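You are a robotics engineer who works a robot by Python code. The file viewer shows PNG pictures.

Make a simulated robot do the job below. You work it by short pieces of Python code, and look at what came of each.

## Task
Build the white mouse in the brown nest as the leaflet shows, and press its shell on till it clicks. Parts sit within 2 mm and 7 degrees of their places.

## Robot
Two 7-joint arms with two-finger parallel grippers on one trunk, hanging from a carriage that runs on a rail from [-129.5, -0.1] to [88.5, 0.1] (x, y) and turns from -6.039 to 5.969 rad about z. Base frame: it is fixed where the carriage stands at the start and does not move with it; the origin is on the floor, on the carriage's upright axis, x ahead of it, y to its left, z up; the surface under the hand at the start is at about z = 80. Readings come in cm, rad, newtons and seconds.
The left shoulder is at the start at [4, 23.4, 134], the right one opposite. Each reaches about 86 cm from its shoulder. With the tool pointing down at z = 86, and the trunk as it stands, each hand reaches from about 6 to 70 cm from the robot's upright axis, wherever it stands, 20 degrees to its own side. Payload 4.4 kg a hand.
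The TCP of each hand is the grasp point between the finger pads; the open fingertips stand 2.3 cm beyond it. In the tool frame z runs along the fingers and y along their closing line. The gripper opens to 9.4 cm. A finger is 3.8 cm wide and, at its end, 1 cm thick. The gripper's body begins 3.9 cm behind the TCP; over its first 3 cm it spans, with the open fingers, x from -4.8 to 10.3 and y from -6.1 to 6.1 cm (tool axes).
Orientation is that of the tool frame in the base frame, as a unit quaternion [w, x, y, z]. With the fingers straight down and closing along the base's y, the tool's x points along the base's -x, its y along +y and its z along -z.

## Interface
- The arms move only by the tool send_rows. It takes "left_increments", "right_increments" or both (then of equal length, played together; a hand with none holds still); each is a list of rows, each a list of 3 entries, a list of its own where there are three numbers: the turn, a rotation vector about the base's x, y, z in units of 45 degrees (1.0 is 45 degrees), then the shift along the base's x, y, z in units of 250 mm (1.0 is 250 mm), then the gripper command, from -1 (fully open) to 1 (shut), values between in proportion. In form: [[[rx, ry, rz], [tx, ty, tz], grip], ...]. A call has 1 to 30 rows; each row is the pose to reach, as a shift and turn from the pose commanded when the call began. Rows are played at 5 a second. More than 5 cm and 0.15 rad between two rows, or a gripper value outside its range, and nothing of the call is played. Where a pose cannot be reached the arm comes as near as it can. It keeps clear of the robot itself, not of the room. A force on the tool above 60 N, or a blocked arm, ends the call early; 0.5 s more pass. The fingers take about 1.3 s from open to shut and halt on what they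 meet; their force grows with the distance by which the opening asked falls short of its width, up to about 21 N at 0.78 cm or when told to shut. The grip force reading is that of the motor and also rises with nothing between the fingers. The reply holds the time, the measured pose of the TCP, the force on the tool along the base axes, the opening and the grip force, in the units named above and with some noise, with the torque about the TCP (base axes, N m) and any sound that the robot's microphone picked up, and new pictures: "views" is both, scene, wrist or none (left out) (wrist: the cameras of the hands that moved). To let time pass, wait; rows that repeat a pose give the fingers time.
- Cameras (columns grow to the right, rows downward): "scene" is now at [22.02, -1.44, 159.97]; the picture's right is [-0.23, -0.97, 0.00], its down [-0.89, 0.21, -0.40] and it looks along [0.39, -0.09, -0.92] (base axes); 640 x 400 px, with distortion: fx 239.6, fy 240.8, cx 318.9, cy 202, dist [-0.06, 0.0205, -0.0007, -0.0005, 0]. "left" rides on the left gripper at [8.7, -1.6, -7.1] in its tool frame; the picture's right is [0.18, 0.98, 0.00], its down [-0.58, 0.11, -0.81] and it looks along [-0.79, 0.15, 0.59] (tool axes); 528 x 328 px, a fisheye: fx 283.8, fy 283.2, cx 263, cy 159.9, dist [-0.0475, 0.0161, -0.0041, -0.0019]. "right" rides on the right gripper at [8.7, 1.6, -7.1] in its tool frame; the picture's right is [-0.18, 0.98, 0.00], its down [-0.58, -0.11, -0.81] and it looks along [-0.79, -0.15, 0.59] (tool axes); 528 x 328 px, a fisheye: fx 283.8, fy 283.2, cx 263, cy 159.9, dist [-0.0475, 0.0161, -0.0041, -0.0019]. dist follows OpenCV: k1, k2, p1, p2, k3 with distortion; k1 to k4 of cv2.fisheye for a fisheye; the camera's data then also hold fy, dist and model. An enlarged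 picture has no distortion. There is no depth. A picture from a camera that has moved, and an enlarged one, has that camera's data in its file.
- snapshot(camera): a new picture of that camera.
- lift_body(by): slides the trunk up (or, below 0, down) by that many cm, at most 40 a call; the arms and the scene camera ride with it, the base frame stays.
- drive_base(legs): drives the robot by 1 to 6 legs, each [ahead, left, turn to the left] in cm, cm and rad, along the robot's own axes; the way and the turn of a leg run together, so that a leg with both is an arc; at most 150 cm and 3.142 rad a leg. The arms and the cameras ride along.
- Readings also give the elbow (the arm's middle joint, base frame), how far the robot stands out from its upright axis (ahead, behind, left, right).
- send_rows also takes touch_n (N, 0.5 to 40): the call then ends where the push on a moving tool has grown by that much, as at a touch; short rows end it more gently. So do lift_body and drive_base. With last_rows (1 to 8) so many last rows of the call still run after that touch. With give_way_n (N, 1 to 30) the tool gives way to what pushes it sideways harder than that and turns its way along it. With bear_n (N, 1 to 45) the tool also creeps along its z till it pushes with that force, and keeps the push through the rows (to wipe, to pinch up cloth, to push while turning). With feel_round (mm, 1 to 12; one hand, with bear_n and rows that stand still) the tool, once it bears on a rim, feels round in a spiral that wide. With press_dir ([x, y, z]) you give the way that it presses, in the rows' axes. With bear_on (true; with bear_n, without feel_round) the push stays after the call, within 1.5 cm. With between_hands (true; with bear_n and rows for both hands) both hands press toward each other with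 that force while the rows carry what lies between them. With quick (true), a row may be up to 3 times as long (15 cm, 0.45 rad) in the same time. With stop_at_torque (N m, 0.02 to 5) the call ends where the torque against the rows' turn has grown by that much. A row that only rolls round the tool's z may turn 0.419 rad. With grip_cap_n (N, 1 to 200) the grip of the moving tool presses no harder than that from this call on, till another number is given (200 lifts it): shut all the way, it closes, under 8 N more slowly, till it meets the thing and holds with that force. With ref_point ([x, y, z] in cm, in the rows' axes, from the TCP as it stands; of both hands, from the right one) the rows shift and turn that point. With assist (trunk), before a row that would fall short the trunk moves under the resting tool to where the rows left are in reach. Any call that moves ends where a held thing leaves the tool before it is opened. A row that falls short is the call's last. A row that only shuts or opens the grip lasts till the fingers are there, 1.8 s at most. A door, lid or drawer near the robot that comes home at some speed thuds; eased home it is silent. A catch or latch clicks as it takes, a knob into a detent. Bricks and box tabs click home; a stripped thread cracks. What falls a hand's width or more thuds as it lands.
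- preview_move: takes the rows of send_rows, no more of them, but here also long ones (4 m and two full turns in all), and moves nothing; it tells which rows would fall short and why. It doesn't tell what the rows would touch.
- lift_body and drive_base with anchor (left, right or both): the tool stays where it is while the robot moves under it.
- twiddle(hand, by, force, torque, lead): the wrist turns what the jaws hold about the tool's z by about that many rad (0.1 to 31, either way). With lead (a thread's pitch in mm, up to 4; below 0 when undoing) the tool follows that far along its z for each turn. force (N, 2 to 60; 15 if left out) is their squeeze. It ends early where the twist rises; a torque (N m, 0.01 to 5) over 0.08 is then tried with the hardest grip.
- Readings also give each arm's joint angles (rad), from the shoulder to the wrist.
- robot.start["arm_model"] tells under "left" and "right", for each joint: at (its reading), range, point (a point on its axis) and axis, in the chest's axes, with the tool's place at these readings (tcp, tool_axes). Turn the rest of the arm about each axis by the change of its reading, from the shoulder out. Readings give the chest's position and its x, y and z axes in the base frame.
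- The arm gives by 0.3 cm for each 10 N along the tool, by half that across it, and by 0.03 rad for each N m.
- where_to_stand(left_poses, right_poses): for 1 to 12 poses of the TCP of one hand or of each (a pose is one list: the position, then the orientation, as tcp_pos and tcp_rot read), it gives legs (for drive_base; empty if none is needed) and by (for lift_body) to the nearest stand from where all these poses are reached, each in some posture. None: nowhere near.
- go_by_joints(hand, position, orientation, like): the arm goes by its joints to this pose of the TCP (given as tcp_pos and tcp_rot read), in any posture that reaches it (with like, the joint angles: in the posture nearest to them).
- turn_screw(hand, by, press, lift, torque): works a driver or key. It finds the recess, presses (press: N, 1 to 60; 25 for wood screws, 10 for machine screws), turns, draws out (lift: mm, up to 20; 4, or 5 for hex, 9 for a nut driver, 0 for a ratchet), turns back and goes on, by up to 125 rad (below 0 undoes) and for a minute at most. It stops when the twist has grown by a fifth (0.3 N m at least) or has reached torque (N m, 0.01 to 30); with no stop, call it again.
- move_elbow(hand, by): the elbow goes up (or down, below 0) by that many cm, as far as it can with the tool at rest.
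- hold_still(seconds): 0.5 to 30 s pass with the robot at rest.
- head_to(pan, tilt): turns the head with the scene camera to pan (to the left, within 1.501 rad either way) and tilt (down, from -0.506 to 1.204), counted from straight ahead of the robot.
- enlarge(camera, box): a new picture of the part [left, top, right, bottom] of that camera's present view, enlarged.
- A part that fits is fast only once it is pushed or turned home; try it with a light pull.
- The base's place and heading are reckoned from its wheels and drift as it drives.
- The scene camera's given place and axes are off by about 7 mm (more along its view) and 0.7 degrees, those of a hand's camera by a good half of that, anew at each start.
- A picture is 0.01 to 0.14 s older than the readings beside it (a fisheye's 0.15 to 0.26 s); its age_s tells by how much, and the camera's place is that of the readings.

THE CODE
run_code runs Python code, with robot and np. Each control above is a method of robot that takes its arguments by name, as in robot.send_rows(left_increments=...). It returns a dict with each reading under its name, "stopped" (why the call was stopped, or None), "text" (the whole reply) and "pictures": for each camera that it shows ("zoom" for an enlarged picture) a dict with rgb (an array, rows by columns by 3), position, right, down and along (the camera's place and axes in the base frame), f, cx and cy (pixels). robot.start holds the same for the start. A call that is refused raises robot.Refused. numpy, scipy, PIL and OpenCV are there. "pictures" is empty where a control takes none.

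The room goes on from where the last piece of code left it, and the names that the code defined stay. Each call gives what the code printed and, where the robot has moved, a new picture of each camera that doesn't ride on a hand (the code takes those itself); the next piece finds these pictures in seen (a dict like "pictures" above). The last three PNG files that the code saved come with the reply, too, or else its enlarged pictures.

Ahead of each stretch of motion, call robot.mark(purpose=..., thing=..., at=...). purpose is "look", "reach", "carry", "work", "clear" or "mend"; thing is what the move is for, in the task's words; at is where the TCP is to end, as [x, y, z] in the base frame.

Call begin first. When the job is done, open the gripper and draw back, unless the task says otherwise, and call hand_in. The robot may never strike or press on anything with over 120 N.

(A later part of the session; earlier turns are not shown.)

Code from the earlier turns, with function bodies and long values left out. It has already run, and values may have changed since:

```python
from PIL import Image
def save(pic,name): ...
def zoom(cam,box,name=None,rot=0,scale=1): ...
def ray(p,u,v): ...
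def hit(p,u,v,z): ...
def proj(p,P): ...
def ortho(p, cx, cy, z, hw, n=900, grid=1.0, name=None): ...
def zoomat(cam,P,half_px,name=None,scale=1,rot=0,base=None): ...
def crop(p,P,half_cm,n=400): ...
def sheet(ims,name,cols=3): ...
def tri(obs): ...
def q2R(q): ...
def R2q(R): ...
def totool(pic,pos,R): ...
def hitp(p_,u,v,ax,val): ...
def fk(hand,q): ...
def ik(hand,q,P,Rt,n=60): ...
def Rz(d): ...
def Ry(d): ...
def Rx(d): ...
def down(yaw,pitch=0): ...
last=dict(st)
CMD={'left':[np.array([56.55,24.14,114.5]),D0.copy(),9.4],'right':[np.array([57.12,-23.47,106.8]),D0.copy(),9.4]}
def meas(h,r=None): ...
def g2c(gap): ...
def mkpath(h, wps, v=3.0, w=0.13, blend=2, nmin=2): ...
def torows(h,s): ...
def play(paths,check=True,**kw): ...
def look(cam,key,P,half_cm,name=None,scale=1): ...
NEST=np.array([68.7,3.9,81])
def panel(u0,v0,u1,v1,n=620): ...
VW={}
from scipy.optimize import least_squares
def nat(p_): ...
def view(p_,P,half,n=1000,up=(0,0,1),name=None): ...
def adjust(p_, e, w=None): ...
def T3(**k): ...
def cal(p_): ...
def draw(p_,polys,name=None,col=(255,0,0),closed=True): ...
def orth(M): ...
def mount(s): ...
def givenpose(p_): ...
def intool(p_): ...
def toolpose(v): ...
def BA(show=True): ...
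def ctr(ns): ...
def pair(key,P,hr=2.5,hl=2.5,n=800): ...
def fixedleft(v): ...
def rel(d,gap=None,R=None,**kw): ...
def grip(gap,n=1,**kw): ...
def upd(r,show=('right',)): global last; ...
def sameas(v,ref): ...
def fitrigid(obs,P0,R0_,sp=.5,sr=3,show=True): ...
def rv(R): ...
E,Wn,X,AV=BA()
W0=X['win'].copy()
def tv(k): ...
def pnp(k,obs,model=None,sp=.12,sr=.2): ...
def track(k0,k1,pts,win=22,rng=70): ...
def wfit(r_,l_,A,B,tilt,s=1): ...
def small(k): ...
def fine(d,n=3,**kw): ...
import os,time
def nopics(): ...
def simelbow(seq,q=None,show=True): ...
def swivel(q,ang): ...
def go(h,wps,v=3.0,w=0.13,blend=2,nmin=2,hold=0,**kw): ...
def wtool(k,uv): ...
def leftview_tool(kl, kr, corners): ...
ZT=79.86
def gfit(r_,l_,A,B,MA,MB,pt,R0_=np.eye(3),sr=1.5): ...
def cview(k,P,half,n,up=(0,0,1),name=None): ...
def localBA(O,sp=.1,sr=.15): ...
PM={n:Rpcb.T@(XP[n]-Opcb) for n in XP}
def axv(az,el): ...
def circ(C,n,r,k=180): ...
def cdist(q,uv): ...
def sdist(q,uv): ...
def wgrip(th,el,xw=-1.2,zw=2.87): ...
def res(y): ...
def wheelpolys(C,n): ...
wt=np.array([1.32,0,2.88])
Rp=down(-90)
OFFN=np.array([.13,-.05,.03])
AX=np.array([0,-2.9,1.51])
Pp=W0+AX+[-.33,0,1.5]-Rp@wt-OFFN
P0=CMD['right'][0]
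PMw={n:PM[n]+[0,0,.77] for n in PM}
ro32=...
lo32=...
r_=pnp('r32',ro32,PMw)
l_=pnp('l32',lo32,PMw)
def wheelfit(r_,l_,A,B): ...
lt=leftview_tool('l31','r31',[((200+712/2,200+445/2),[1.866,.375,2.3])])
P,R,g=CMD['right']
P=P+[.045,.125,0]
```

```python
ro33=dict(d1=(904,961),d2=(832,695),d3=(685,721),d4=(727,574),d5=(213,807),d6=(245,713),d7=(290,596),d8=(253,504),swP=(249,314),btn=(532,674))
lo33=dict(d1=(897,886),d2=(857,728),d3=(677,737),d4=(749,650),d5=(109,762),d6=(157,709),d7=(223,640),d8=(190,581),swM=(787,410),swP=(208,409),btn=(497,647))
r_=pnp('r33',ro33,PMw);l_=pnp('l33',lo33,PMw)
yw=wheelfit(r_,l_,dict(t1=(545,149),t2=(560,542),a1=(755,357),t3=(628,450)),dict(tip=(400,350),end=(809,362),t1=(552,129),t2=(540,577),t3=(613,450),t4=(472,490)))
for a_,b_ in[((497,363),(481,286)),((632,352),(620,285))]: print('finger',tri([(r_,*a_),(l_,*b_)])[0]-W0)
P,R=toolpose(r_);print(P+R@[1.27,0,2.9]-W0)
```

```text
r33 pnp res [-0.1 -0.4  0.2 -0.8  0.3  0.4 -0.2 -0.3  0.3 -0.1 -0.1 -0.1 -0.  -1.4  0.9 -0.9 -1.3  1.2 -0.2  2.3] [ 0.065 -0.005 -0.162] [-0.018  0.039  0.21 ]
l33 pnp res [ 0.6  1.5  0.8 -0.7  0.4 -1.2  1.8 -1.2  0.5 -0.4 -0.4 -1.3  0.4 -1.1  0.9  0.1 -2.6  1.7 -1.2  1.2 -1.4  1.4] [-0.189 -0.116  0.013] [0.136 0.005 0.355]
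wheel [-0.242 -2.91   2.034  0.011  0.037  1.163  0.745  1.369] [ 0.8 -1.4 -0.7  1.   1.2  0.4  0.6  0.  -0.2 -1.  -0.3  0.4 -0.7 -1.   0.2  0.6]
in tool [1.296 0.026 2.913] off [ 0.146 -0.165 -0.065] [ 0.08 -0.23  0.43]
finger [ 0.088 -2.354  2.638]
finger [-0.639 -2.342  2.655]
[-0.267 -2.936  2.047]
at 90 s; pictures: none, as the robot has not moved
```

```python
P,R,g=CMD['right'];P=P+[-.08,.01,0]
r=play({'right':[(P+[0,0,-z],R,g) for z in(0,.1,.25,.4,.5,.5,.5,.5)]},touch_n=3)
nopics();pair('34',W0+[0,-2.3,1.5],2.9,2.6,1000);
r_=pnp('r34',track('r33','r34',ro33,25),PMw);l_=pnp('l34',track('l33','l34',lo33,30,25),PMw)
P,R=toolpose(r_);print(P+R@[1.29,0.02,2.91]-W0)
```

```text
EXTRA {'right_mean force': [0.24, 0.07, 0.72]}
right t 92.2 pos [68.   -0.58 86.19] err [ 0.07 -0.01  0.08] [ 0.2 -0.2  0.3] F [0.1, 0.0, -0.2] T [-0.01, 0.01, 0.01] gap 0.59 gf 13.2 elb [41.22, -16.3, 112.24] chest z 148.99
{'d1': (-8, 4), 'd2': (-7, 5), 'd3': (-7, 3), 'd4': (-6, 5), 'd5': (-9, -2), 'd6': (-7, -1), 'd7': (-5, 1), 'd8': (-3, 2), 'swP': (0, 5), 'btn': (-8, 1)}
r34 pnp res [-0.4 -0.3  0.4 -1.   0.   0.5  0.1  0.1  0.4 -0.3 -0.2 -0.   0.1 -1.3  0.9 -0.5 -1.6  0.9  0.4  1.8] [ 0.034 -0.008 -0.147] [-0.011  0.031  0.191]
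lost swM 0.54
{'d1': (-1, 2), 'd2': (-1, 2), 'd3': (-1, 2), 'd4': (-2, 2), 'd5': (-1, 2), 'd6': (-2, 2), 'd7': (-1, 2), 'd8': (-2, 2), 'swP': (-1, 2), 'btn': (-2, 2)}
l34 pnp res [ 0.3  1.2 -0.3 -0.4 -0.3 -1.   1.5 -0.8  0.7 -0.7  0.5 -1.3 -0.2 -0.9  1.1  0.5 -2.4  1.9 -0.8  1.6] [-0.099 -0.066  0.017] [0.077 0.117 0.208]
[-0.369 -2.888  1.539]
at 92 s; pictures: scene, a.png, b.png
```

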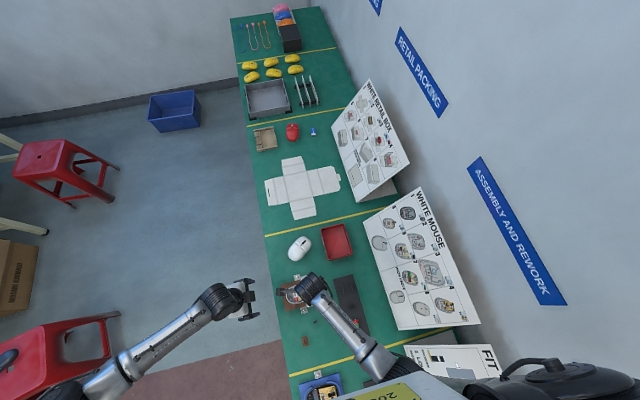

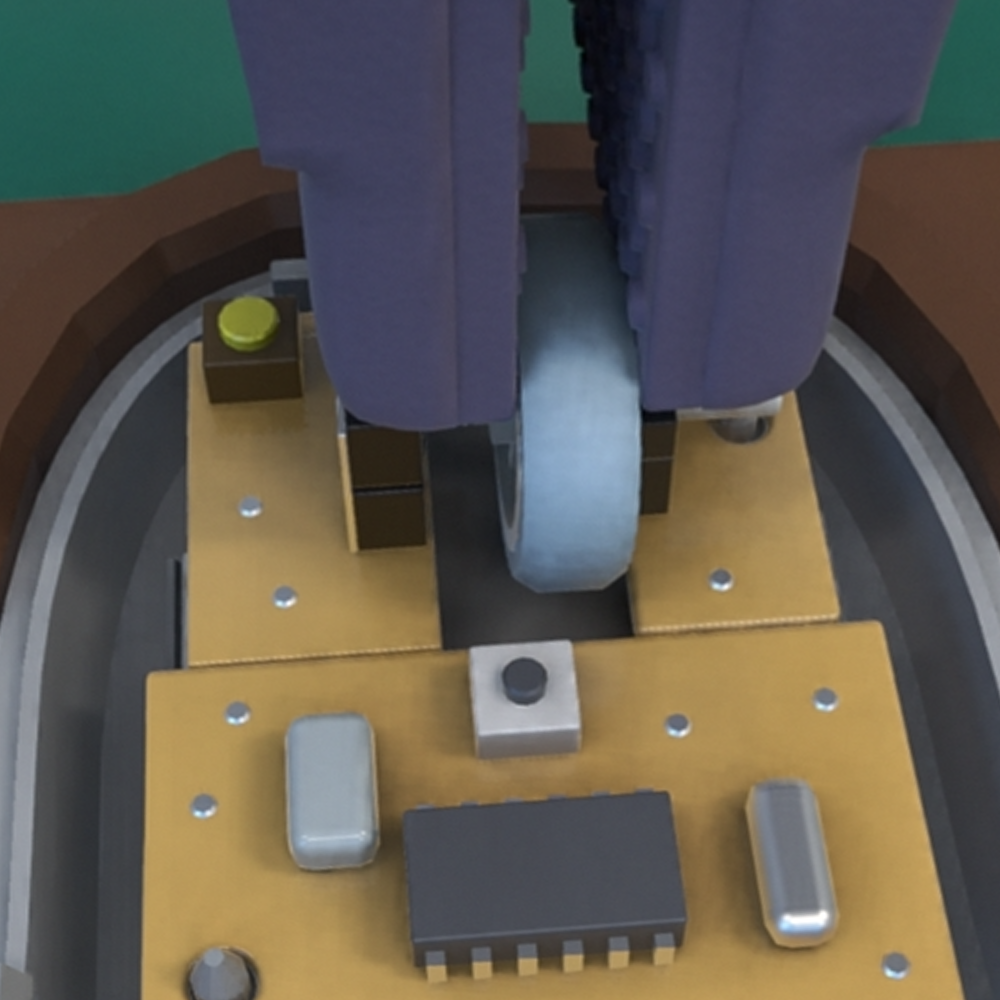

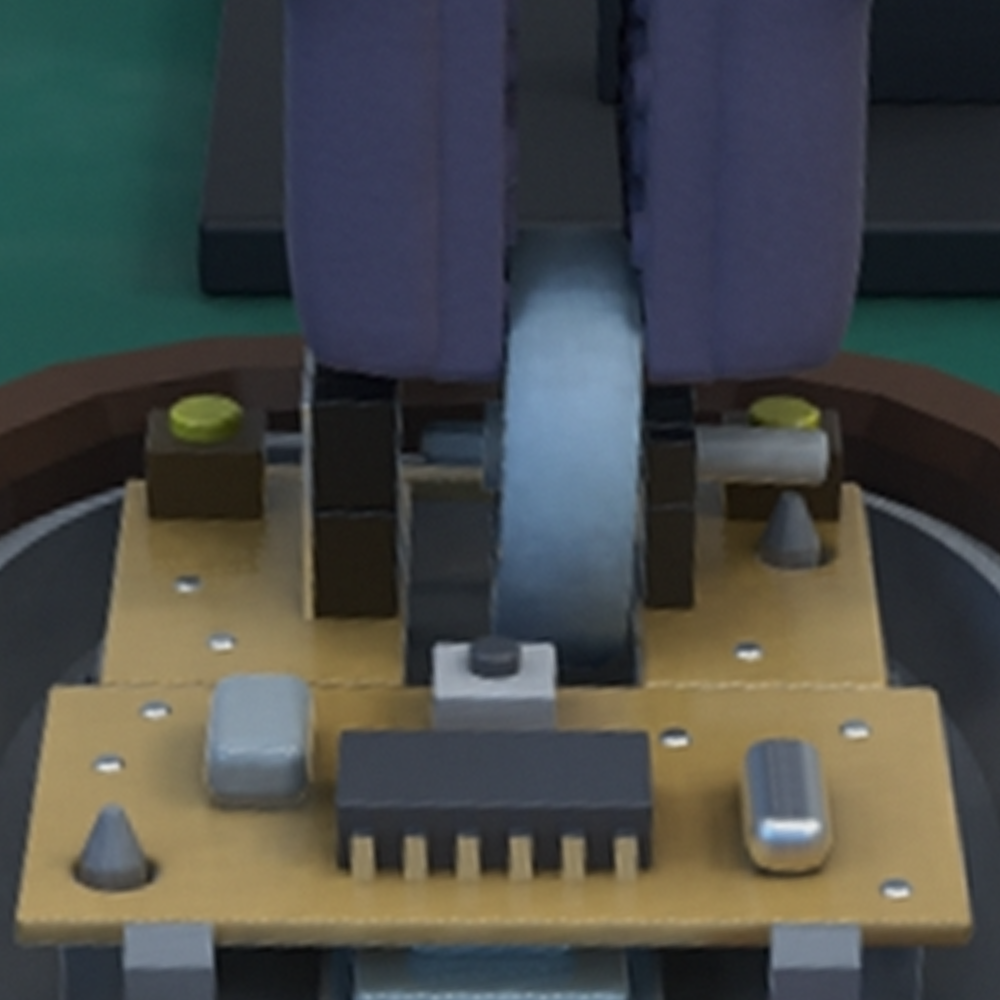

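```python
tip=hitp(l_,423,442,1,W0[1]-2.89)-W0;print(tip,hitp(l_,829,455,1,W0[1]-2.89)-W0,hitp(l_,398,511,1,W0[1]-2.42)-W0)
robot.mark(purpose='work',thing='scroll wheel',at=list(CMD['right'][0]+[.38,0,0]))
P,R,g=CMD['right'];P=P+[0,0,-.02]
r=play({'right':[(P+[d,0,0],R,g) for d in(.06,.13,.2,.27,.33,.38,.38,.38,.38)]},touch_n=6)
pair('35',W0+[0,-2.3,1.5],2.9,2.6,1000);small('35')
r_=pnp('r35',track('r33','r35',ro33,25),PMw);l_=pnp('l35',track('l33','l35',lo33,30,25),PMw)
P,R=toolpose(r_);print(P+R@[1.29,0.02,2.91]-W0)
```

```text
[ 0.375 -2.89   1.559] [-1.738 -2.89   1.492] [ 0.499 -2.42   1.377]
EXTRA {'right_mean force': [-1.62, 0.04, 0.42]}
right t 94.2 pos [68.19 -0.6  86.27] err [-0.12 -0.03  0.18] [ 0.1 -0.1  0.3] F [-2.0, 0.5, 0.0] T [0.0, 0.05, 0.04] gap 0.59 gf 12.8 elb [41.49, -16.51, 112.46] chest z 148.99
{'d1': (11, -5), 'd2': (0, 1), 'd3': (2, 4), 'd4': (-4, 6), 'd5': (6, 17), 'd6': (3, 17), 'd7': (0, 17), 'd8': (-3, 20), 'swP': (-8, 23), 'btn': (2, 8)}
r35 pnp res [-0.3  0.4  0.1 -0.8  0.3  0.9 -0.2 -0.2  0.1 -0.5  0.  -0.4 -0.4 -1.2  1.  -1.  -0.7  0.9  0.   2. ] [ 0.064 -0.01  -0.08 ] [-0.103 -0.132 -0.214]
lost swM 0.61
{'d1': (-12, -3), 'd2': (-15, -2), 'd3': (-14, -1), 'd4': (-16, -1), 'd5': (-14, 1), 'd6': (-15, 0), 'd7': (-15, 1), 'd8': (-15, 1), 'swP': (-18, 1), 'btn': (-15, 0)}
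l35 pnp res [-0.8  1.7  0.5 -0.3 -0.4 -1.3  1.8 -1.1  0.7 -0.8  0.1 -0.5  0.  -1.1 -0.2  0.4 -0.5  2.  -1.2  1.1] [-0.01  -0.054 -0.017] [ 0.033  0.013 -0.173]
[-0.134 -2.896  1.543]
at 94 s; pictures: scene, a.png
```

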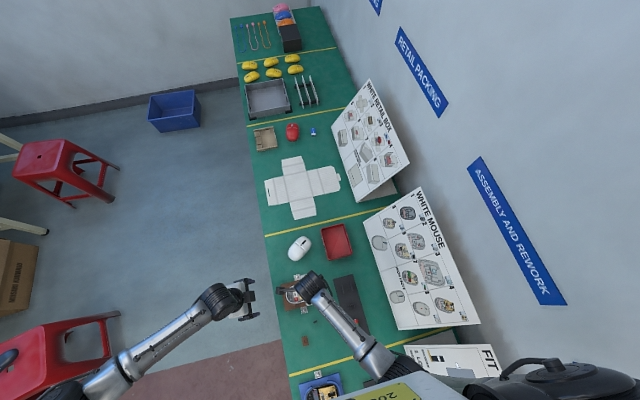

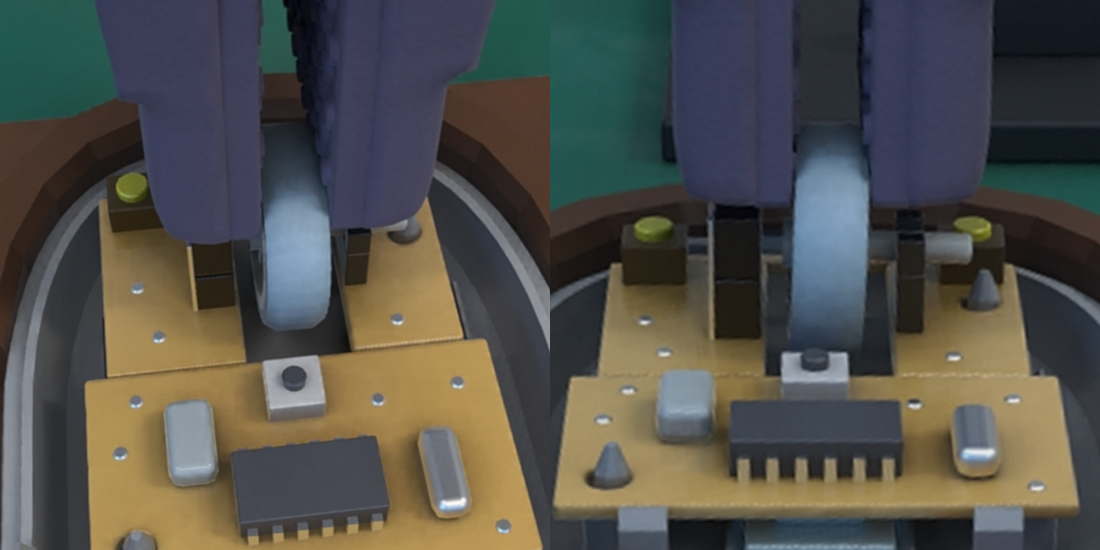

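```python
P,R,g=CMD['right']
r=play({'right':[(P+[d,0,0],R,g) for d in(.07,.14,.2,.2,.2,.2)]},touch_n=8);print(r['text'][-300:])
nopics();pair('36',W0+[0,-2.3,1.5],2.9,2.6,1000);os.remove('a.png')
r_=pnp('r36',track('r33','r36',ro33,25),PMw);l_=pnp('l36',track('l33','l36',lo33,30,35),PMw)
P,R=toolpose(r_);print(P+R@[1.29,0.02,2.91]-W0)
```

```text
EXTRA {'right_mean force': [-3.0, 0.42, 0.76]}
right t 95.6 pos [68.42 -0.72 86.19] err [-0.09 -0.15  0.1 ] [ 0.1 -0.1  0.5] F [-3.5, -0.2, 1.1] T [0.02, 0.12, 0.04] gap 0.59 gf 12.1 elb [41.45, -16.33, 112.34] chest z 148.99
ol's z of: [0.0, -6.283]
trunk travel left (down, up): [-62.7, 14.3]
robot x, y, heading: [42.21, 0.07, 0.002]
stands out: [34.3, 9.4, 56.3, 30.0]
chest position: [42.1, 0.02, 148.99]
chest axes: [[1.0, -0.0008, -0.0005], [0.0008, 1.0, 0.0001], [0.0005, -0.0001, 1.0]]
head pan, tilt: [-0.234, 1.162]
lost swP 0.85
{'d1': (19, -29), 'd2': (1, -22), 'd3': (4, -15), 'd4': (-6, -15), 'd5': (8, 8), 'd6': (3, 7), 'd7': (-4, 6), 'd8': (-9, 9), 'btn': (3, -9)}
r36 pnp res [-0.3  0.1  0.2 -0.4 -0.   0.5 -0.3  0.4 -0.  -0.5 -0.4 -0.4  0.2 -1.5  0.9 -0.9 -0.2  2.6] [ 0.065  0.031 -0.183] [-0.104 -0.25  -0.494]
lost swM 0.68
{'d1': (11, -24), 'd2': (8, -23), 'd3': (10, -23), 'd4': (7, -23), 'd5': (11, -22), 'd6': (10, -21), 'd7': (9, -21), 'd8': (8, -21), 'swP': (6, -21), 'btn': (9, -22)}
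l36 pnp res [-0.7  1.4  0.7 -0.8 -1.  -0.9  2.1 -0.7  0.   0.1 -0.6 -1.6  0.1 -1.2  1.   0.3 -0.3  2.  -1.4  1.4] [ 0.137  0.007 -0.051] [ 0.137 -0.038 -0.245]
[-0.035 -2.913  1.509]
at 96 s; pictures: scene, b.png
```

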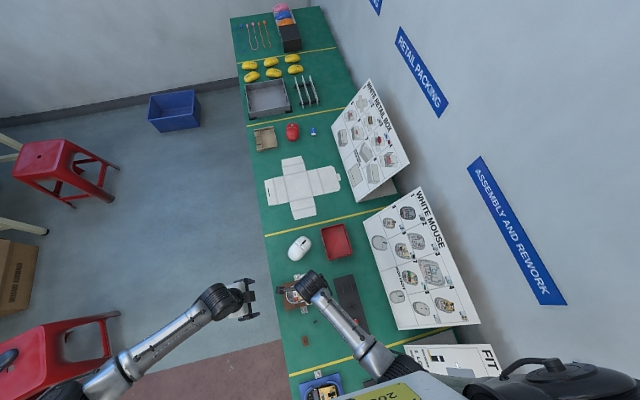

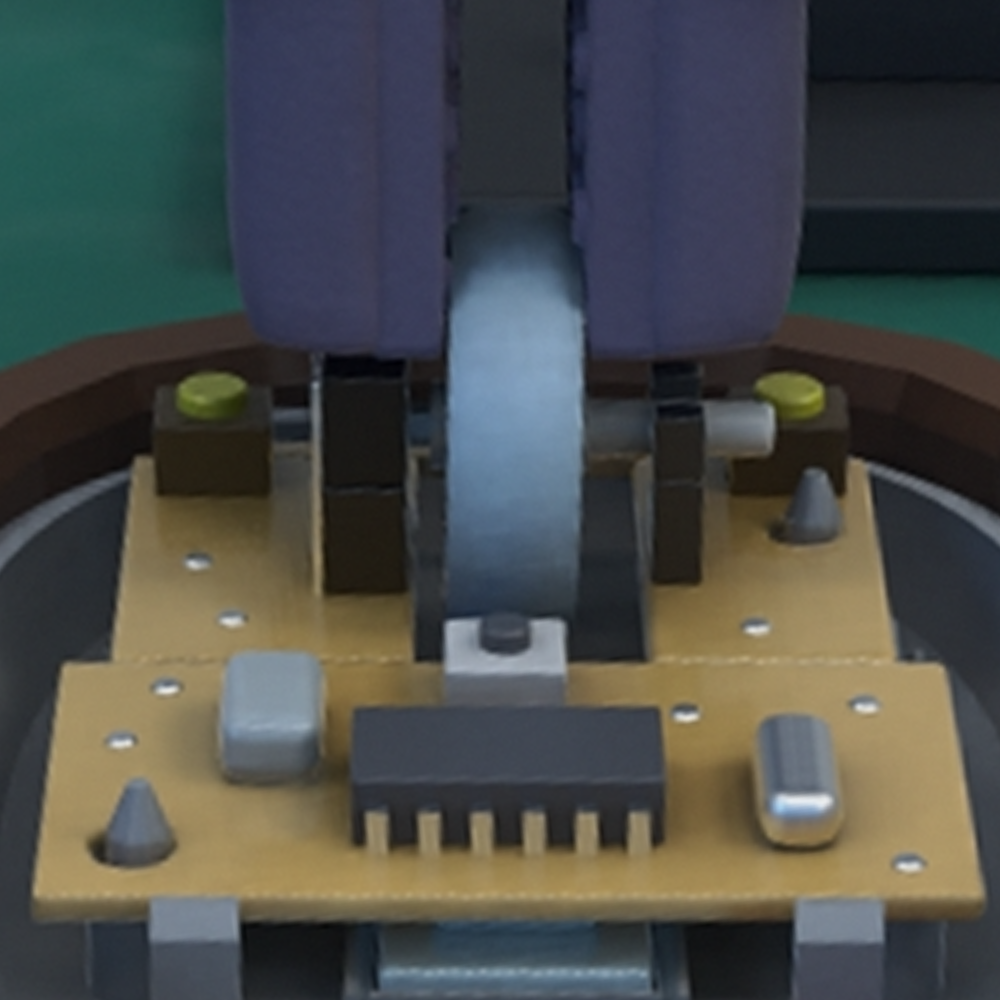

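```python
P,R,g=CMD['right']
r=play({'right':[(P+[d,0,0],R,g) for d in(.06,.12,.12,.12,.12)]},touch_n=8)
nopics();pair('37',W0+[0,-2.3,1.5],2.9,2.6,1000);small('37')
r_=pnp('r37',track('r36','r37',track('r33','r36',ro33,25),25),PMw);l_=pnp('l37',track('l33','l37',lo33,30,35),PMw)
P,R=toolpose(r_);print(P+R@[1.29,0.02,2.91]-W0)
e=track('l36','l37',dict(e=(776,427)),14);print([hitp(l_,*v_,1,W0[1]-2.9)-W0 for v_ in e.values()],hitp(AV['l36'],776,427,1,W0[1]-2.9)-W0)
```

```text
EXTRA {'right_mean force': [-5.29, -0.61, 2.62]}
right t 96.8 pos [68.6  -0.64 86.13] err [-0.03 -0.07  0.04] [-0.   0.2  0.5] F [-4.0, -0.2, 2.1] T [0.01, 0.18, 0.09] gap 0.59 gf 12.7 elb [41.89, -16.23, 112.36] chest z 149.06
lost swP 0.85
{'d1': (19, -29), 'd2': (1, -22), 'd3': (4, -15), 'd4': (-6, -15), 'd5': (8, 8), 'd6': (3, 7), 'd7': (-4, 6), 'd8': (-9, 9), 'btn': (3, -9)}
{'d1': (-8, 16), 'd2': (-12, 20), 'd3': (-10, 22), 'd4': (-13, 23), 'd5': (-3, 28), 'd6': (-5, 29), 'd7': (-7, 29), 'd8': (-8, 31), 'btn': (-8, 25)}
r37 pnp res [-0.5  0.2  0.2 -0.1  0.4  0.5  0.   0.7 -0.3 -0.3 -0.3 -0.8  0.1 -1.4  0.9 -1.2 -0.4  2.2] [0.011 0.007 0.02 ] [-0.193 -0.287 -0.689]
lost swM 0.77
{'d1': (8, -26), 'd2': (5, -25), 'd3': (7, -24), 'd4': (4, -24), 'd5': (9, -20), 'd6': (7, -20), 'd7': (6, -21), 'd8': (5, -20), 'swP': (2, -20), 'btn': (6, -22)}
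l37 pnp res [-0.4  1.6  0.6 -0.4 -0.9 -0.8  1.9 -0.9 -0.6 -0.8 -0.4 -1.6  0.2 -0.4  1.   0.2  0.1  1.9 -1.6  1.2] [ 0.148  0.018 -0.034] [ 0.158 -0.228 -0.391]
[ 0.003 -2.923  1.507]
{'e': (-10, -2)}
[array([-1.384, -2.9  ,  1.511])] [-1.416 -2.9    1.506]
at 97 s; pictures: scene, a.png
```

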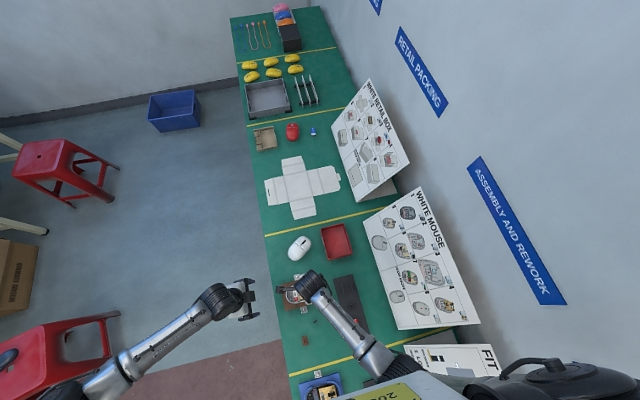

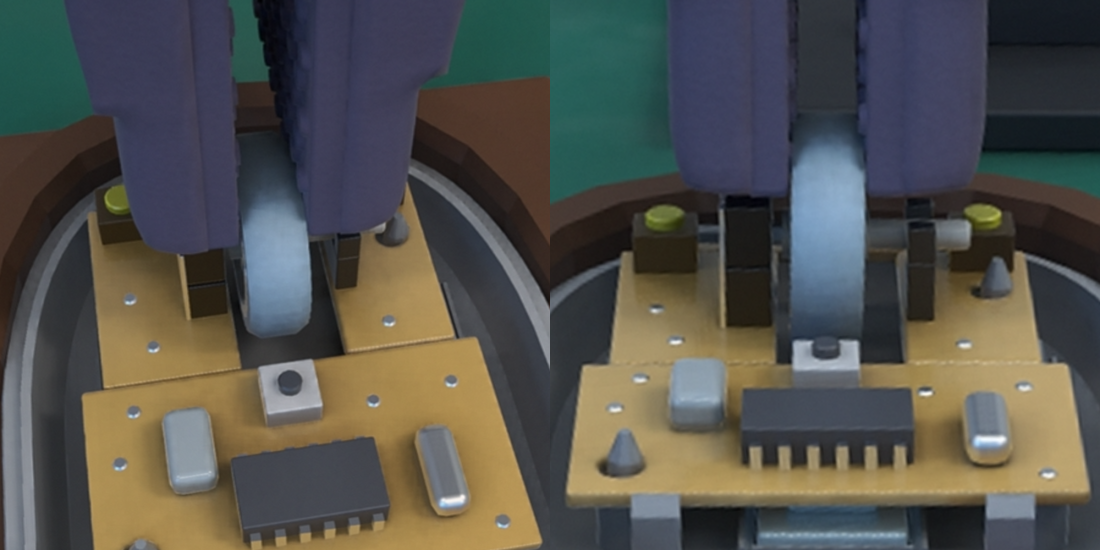

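```python
P,R,g=CMD['right']
r=play({'right':[(P+[-d,0,0],R,g) for d in(.1,.2,.3,.3,.3,.3)]})
nopics();pair('38',W0+[0,-2.3,1.5],2.9,2.6,1000);small('38')
l_=pnp('l38',track('l33','l38',lo33,30,35),PMw)
e=track('l36','l38',dict(e=(776,427)),14);print([hitp(l_,*v_,1,W0[1]-2.9)-W0 for v_ in e.values()])
for k in('34','37','38'): print(k,track('l33','l'+k,dict(tray=(202,290),nest=(60,440),sw=(208,409)),30,40))
```

```text
EXTRA {'right_mean force': [-0.88, 0.33, 0.03]}
right t 98.1 pos [68.46 -0.58 86.22] err [ 0.13 -0.01  0.13] [ 0.  -0.2  0.3] F [-0.5, -0.3, 0.0] T [0.01, 0.02, 0.01] gap 0.59 gf 12.4 elb [41.6, -16.33, 112.31] chest z 149.11
lost swM 0.78
{'d1': (10, -4), 'd2': (5, -3), 'd3': (7, -2), 'd4': (3, -2), 'd5': (8, 1), 'd6': (6, 0), 'd7': (5, 1), 'd8': (3, 1), 'swP': (1, 1), 'btn': (6, -1)}
l38 pnp res [-1.   1.6  0.8 -0.5 -0.9 -1.1  2.5 -1.1 -0.1 -0.8 -0.2 -0.5  0.  -1.3  1.4  0.3 -0.8  1.9 -1.6  1.6] [ 0.133 -0.026 -0.02 ] [ 0.022 -0.059 -0.29 ]
{'e': (-11, 19)}
[array([-1.382, -2.9  ,  1.515])]
{'tray': (0, 2), 'nest': (-14, 8), 'sw': (-1, 2)}
34 {'tray': (202, 292), 'nest': (46, 448), 'sw': (207, 411)}
{'tray': (-20, -26), 'nest': (5, -13), 'sw': (2, -20)}
37 {'tray': (182, 264), 'nest': (65, 427), 'sw': (210, 389)}
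{'tray': (-37, -3), 'nest': (5, 6), 'sw': (1, 1)}
38 {'tray': (165, 287), 'nest': (65, 446), 'sw': (209, 410)}
at 98 s; pictures: scene, a.png
```

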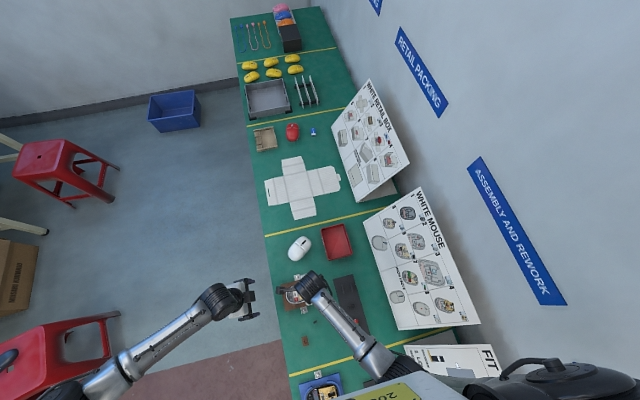

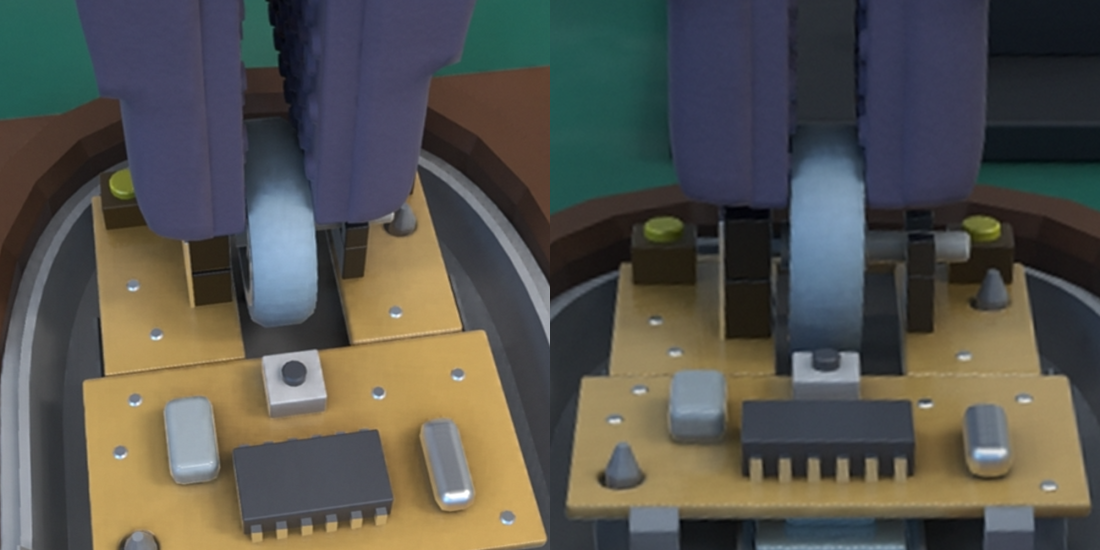

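```python
P,R,g=CMD['right']
r=play({'right':[(P+[-d,0,0],R,g) for d in(.08,.16,.16,.16,.16)]})
nopics();pair('39',W0+[0,-2.3,1.5],2.9,2.6,1000);small('39')
l_=pnp('l39',track('l33','l39',lo33,30,35),PMw)
e=track('l36','l39',dict(e=(776,427)),14);print([hitp(l_,*v_,1,W0[1]-2.9)-W0 for v_ in e.values()],last['chest position'])
```

```text
EXTRA {'right_mean force': [1.68, -0.28, 0.13]}
right t 99.2 pos [68.45 -0.67 86.06] err [ 0.28 -0.1  -0.03] [ 0.  -0.3  0.2] F [0.3, -0.4, 0.8] T [-0.03, -0.03, -0.06] gap 0.59 gf 12.8 elb [41.74, -16.37, 112.56] chest z 149.11
lost swM 0.76
{'d1': (30, 0), 'd2': (26, -1), 'd3': (28, -1), 'd4': (24, -1), 'd5': (28, -1), 'd6': (27, -1), 'd7': (25, -1), 'd8': (24, -1), 'swP': (21, -2), 'btn': (27, 0)}
l39 pnp res [-0.2  0.8  0.6 -0.4 -1.2 -0.9  2.2 -1.   0.2 -0.1 -0.9 -1.   0.4 -0.8  0.7  0.3 -0.   2.4 -1.7  0.9] [ 0.171 -0.079  0.038] [ 0.163  0.159 -0.053]
{'e': (11, 22)}
[array([-1.385, -2.9  ,  1.501])] [42.01, 0.05, 149.11]
at 99 s; pictures: scene, a.png
```

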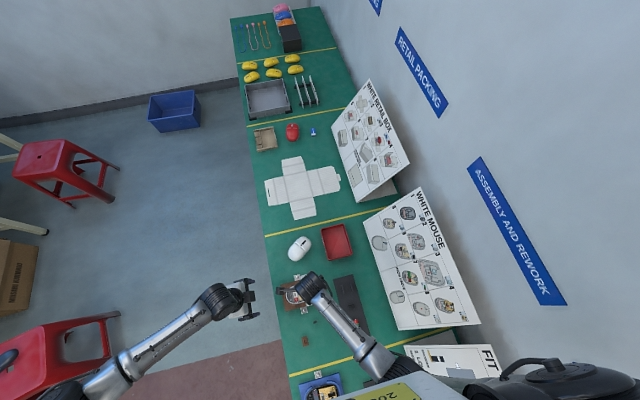

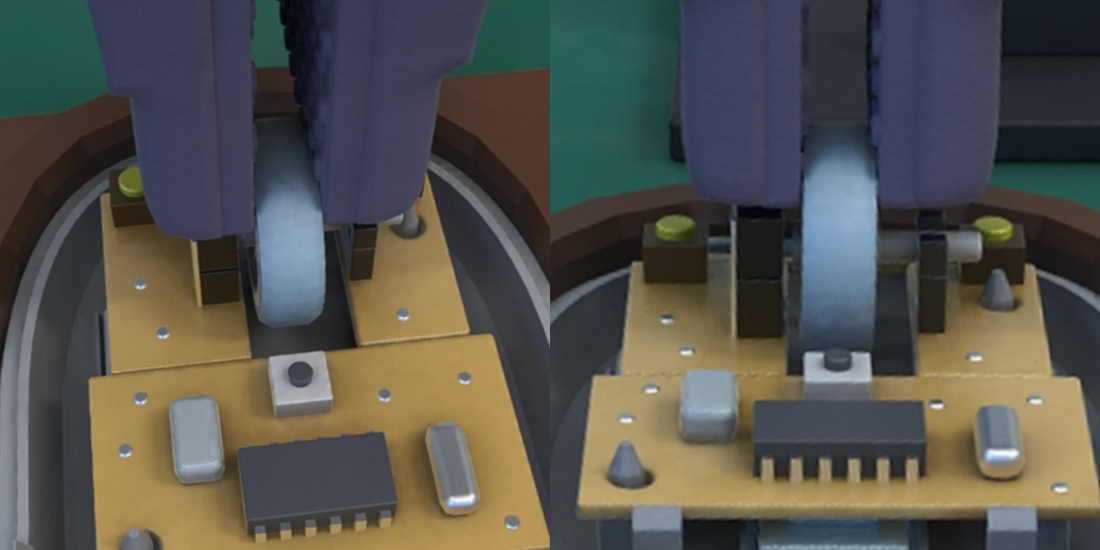

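```python
P,R,g=CMD['right'];P=P+[.1,0,0]
robot.mark(purpose='clear',thing='scroll wheel',at=list(P))
r=play({'right':[(P,R,0),(P,R,1.4),(P,R,1.4)]})
RC=np.array([57.0,.75,81.2])
look('scene','s40_rx',RC,5)
VW['x_s']=cview('s40_rx',RC,1.6,600,(1,0,0));VW['x_11']=cview('r11_rx',RC,1.6,600);VW['x_12']=cview('r12_rx',RC,1.6,600)
nopics();pair('40',W0+[0,-2.3,1.5],0,2.6,600);nopics()
sheet([VW[k]['rgb'] for k in('x_s','x_11','x_12','l40')],'a.png',2)
```

```text
EXTRA {'right_mean force': [0.08, 0.1, -0.16]}
right t 100.4 pos [68.44 -0.66 86.05] err [ 0.17 -0.09 -0.04] [ 0.  -0.3  0.2] F [-0.2, 0.7, 0.0] T [0.02, 0.01, 0.04] gap 1.4 gf 0.1 elb [41.42, -16.05, 112.33] chest z 149.11
at 100 s; pictures: scene, a.png
```

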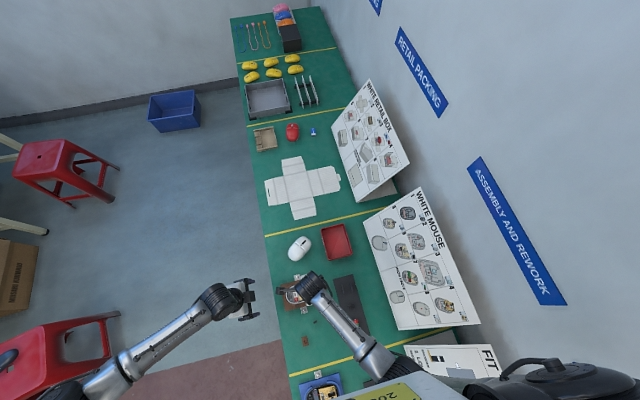

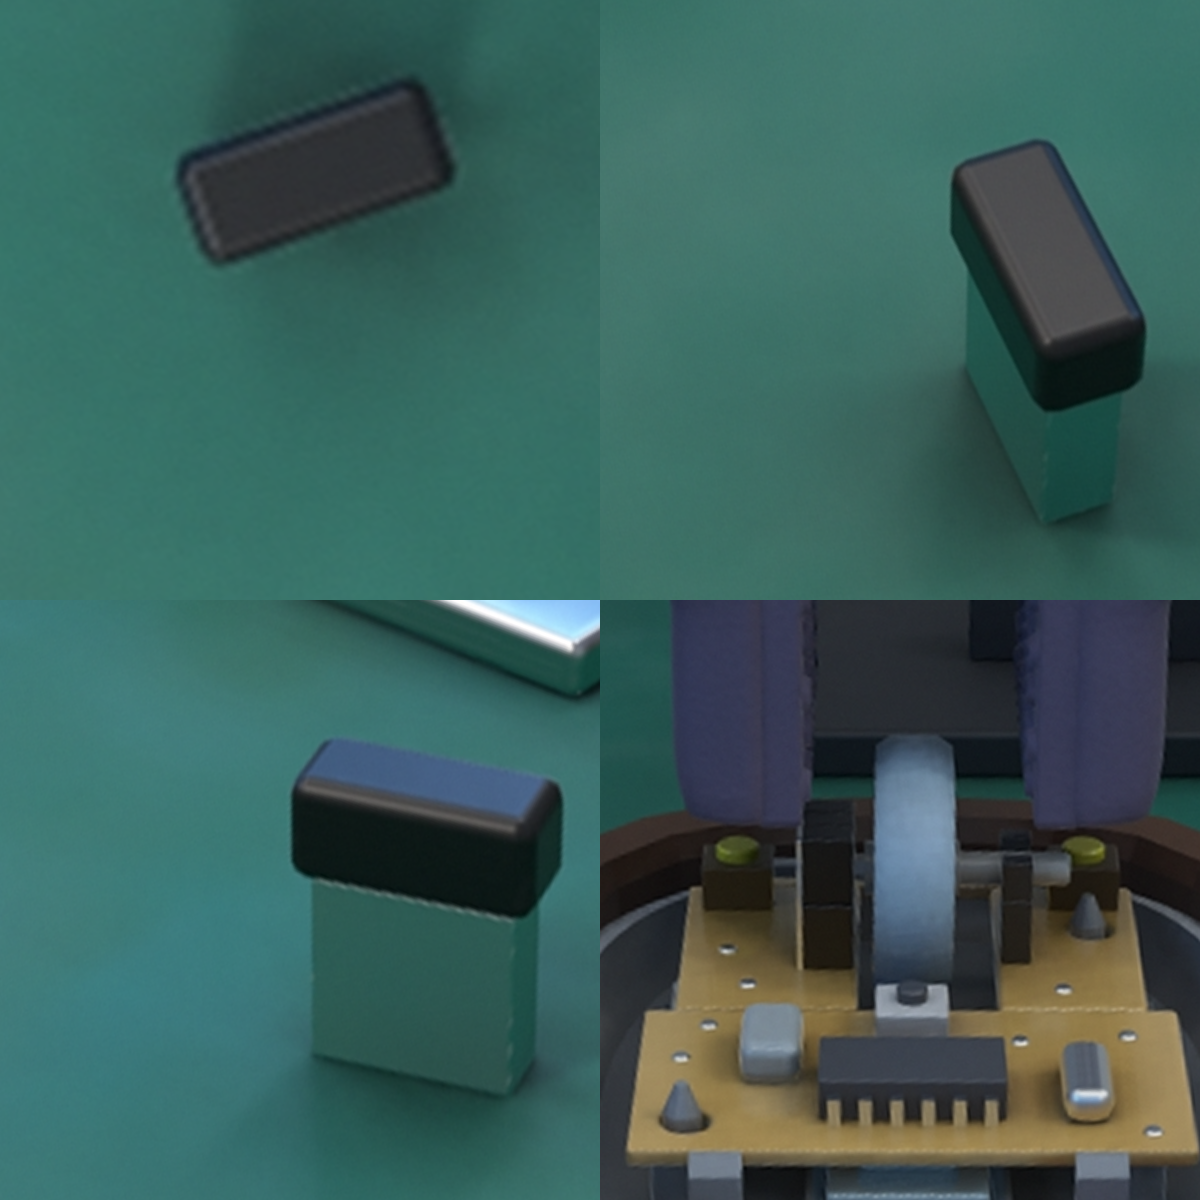

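```python
cs=[]
for k,uvs in(('x_11',[(366,371),(444,523),(513,502)]),('x_12',[(313,455),(508,495),(536,457)])):
    q_=[hit(adjust(VW[k],E['right']),*uv,79.94) for uv in uvs];d=q_[0]-q_[1];print(k,(q_[0]+q_[2])/2,np.linalg.norm(d),np.linalg.norm(q_[2]-q_[1]),np.degrees(np.arctan2(d[1],d[0]))-90);cs.append((q_[0]+q_[2])/2)
v=adjust(VW['x_s'],E['scene']);cs.append(hit(v,316,172,81.6));d=hit(v,195,149,81.6)-hit(v,405,77,81.6);print(cs[-1],np.degrees(np.arctan2(d[1],d[0]))-90)
c=np.mean(cs,0);assert np.abs(np.array(cs)-c)[:,:2].max()<.3
v=adjust(VW['x_12'],E['right']);print(hitp(v,513,318,0,q_[1][0]),hitp(v,520,222,0,q_[1][0]))
OFF=np.array([.14,-.07,.05]);Rg=down(19);Pg=np.array([c[0]-OFF[0],c[1]-OFF[1],ZT+1.2+2.3])
robot.mark(purpose='reach',thing='receiver',at=list(Pg))
P0=CMD['right'][0]
r=go('right',[(P0+[0,0,2.5],None,1.4),(Pg+[0,0,4],Rg,3.0),(Pg,Rg,3.0)],v=2.2,w=.14,hold=2)
nopics();pair('41',np.r_[c[:2],80.9],2.4,0,800)
look('left','l41_nest',NEST,4.2);look('scene','s41_nest',NEST,6);VW['s41']=cview('s41_nest',W0+[0,0,.8],5.8,900,(1,0,0),'b.png')
```

```text
x_11 [57.801  0.661 79.94 ] 1.1466445165141748 0.42337472428554207 19.743388613362683
x_12 [57.694  0.41  79.94 ] 1.166519955935596 0.4145716255153449 19.60115985696929
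[57.704  0.645 81.6  ] 18.31577325996551
[57.69  -0.197 81.125] [57.69  -0.228 81.756]
EXTRA {'right_mean force': [0.08, -0.11, -0.02]}
right t 104.8 pos [57.7   0.55 83.5 ] err [ 0.11 -0.09  0.14] [0.  0.  0.1] F [-0.2, 0.2, 0.4] T [0.0, 0.0, 0.0] gap 2.97 gf 0.1 elb [45.82, -27.61, 111.81] chest z 148.97
at 105 s; pictures: scene, a.png, b.png
```

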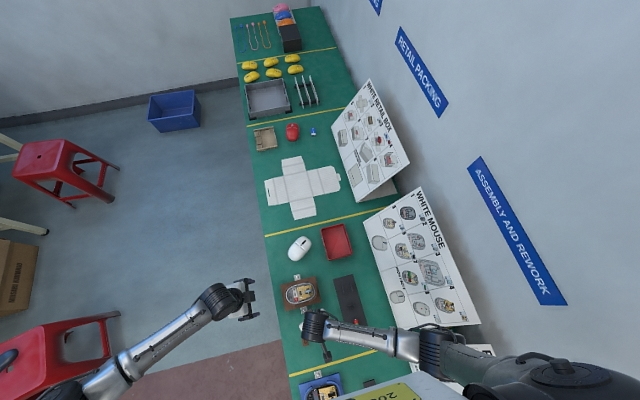

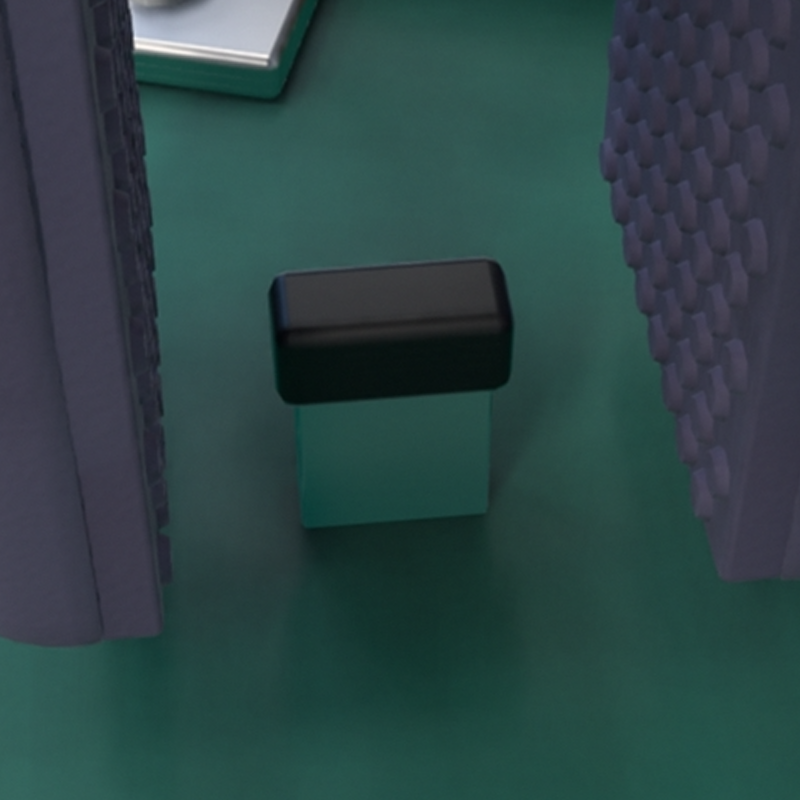

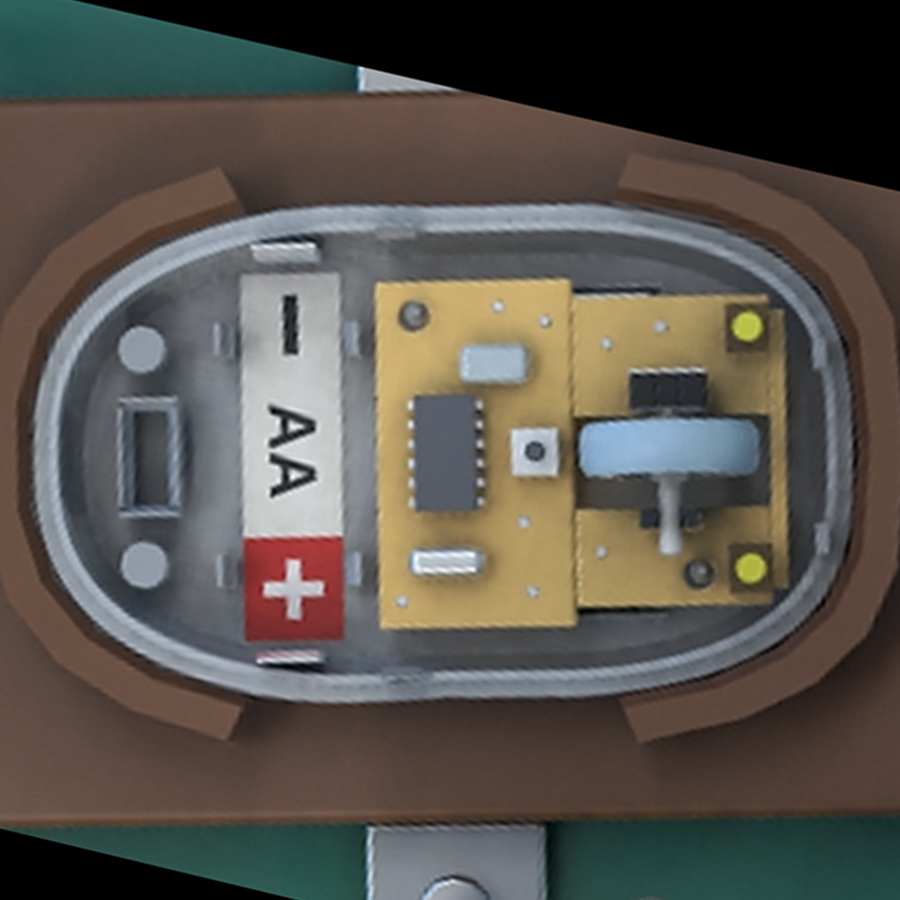

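```python
v=tv('r41');e1=hitp(v,301,529,2,3.52);e2=hitp(v,488,513,2,3.52);print(e1,e2)
cy=(e1[1]+e2[1])/2;assert abs(cy)<.3
P,R,g=CMD['right'];P=P+R@[0,cy,0]
r=play({'right':[(P,R,0)]*3},grip_cap_n=10)
assert 1.2<last['right_finger_gap']<1.5
xt=np.array([(e1[0]+e2[0])/2-.22,0,3.52]);OFFN=np.array([.13,-.08,.03])
Rp=down(90);Pp=W0+[0,3.9,1.15]-Rp@xt-OFFN
robot.mark(purpose='carry',thing='receiver',at=list(Pp+[0,0,-1.15]))
P0=CMD['right'][0]
r=go('right',[(P0+[0,0,5.5],None,None),(Pp+[0,0,2.5],Rp,None),(Pp,Rp,None)],v=2.2,hold=2)
nopics();pair('42',W0+[0,2.6,1.0],3.6,3.0,1000);
```

```text
[0.182 0.7   3.52 ] [ 0.189 -0.531  3.52 ]
EXTRA {'right_mean force': [-0.2, -0.1, -0.34]}
right t 106.8 pos [57.64  0.78 83.48] err [0.07 0.06 0.12] [0.  0.  0.1] F [0.3, 0.7, -0.4] T [0.0, -0.01, -0.03] gap 1.35 gf 10.2 elb [45.95, -27.36, 111.6] chest z 148.97
EXTRA {'right_mean force': [0.06, 0.26, -0.53]}
right t 110.5 pos [68.37  7.35 86.49] err [ 0.08 -0.06  0.25] [0.3 0.2 0.1] F [-0.8, -0.1, -0.4] T [-0.01, 0.02, 0.03] gap 1.35 gf 10.3 elb [60.22, -22.26, 114.13] chest z 148.96
at 111 s; pictures: scene, a.png, b.png
```

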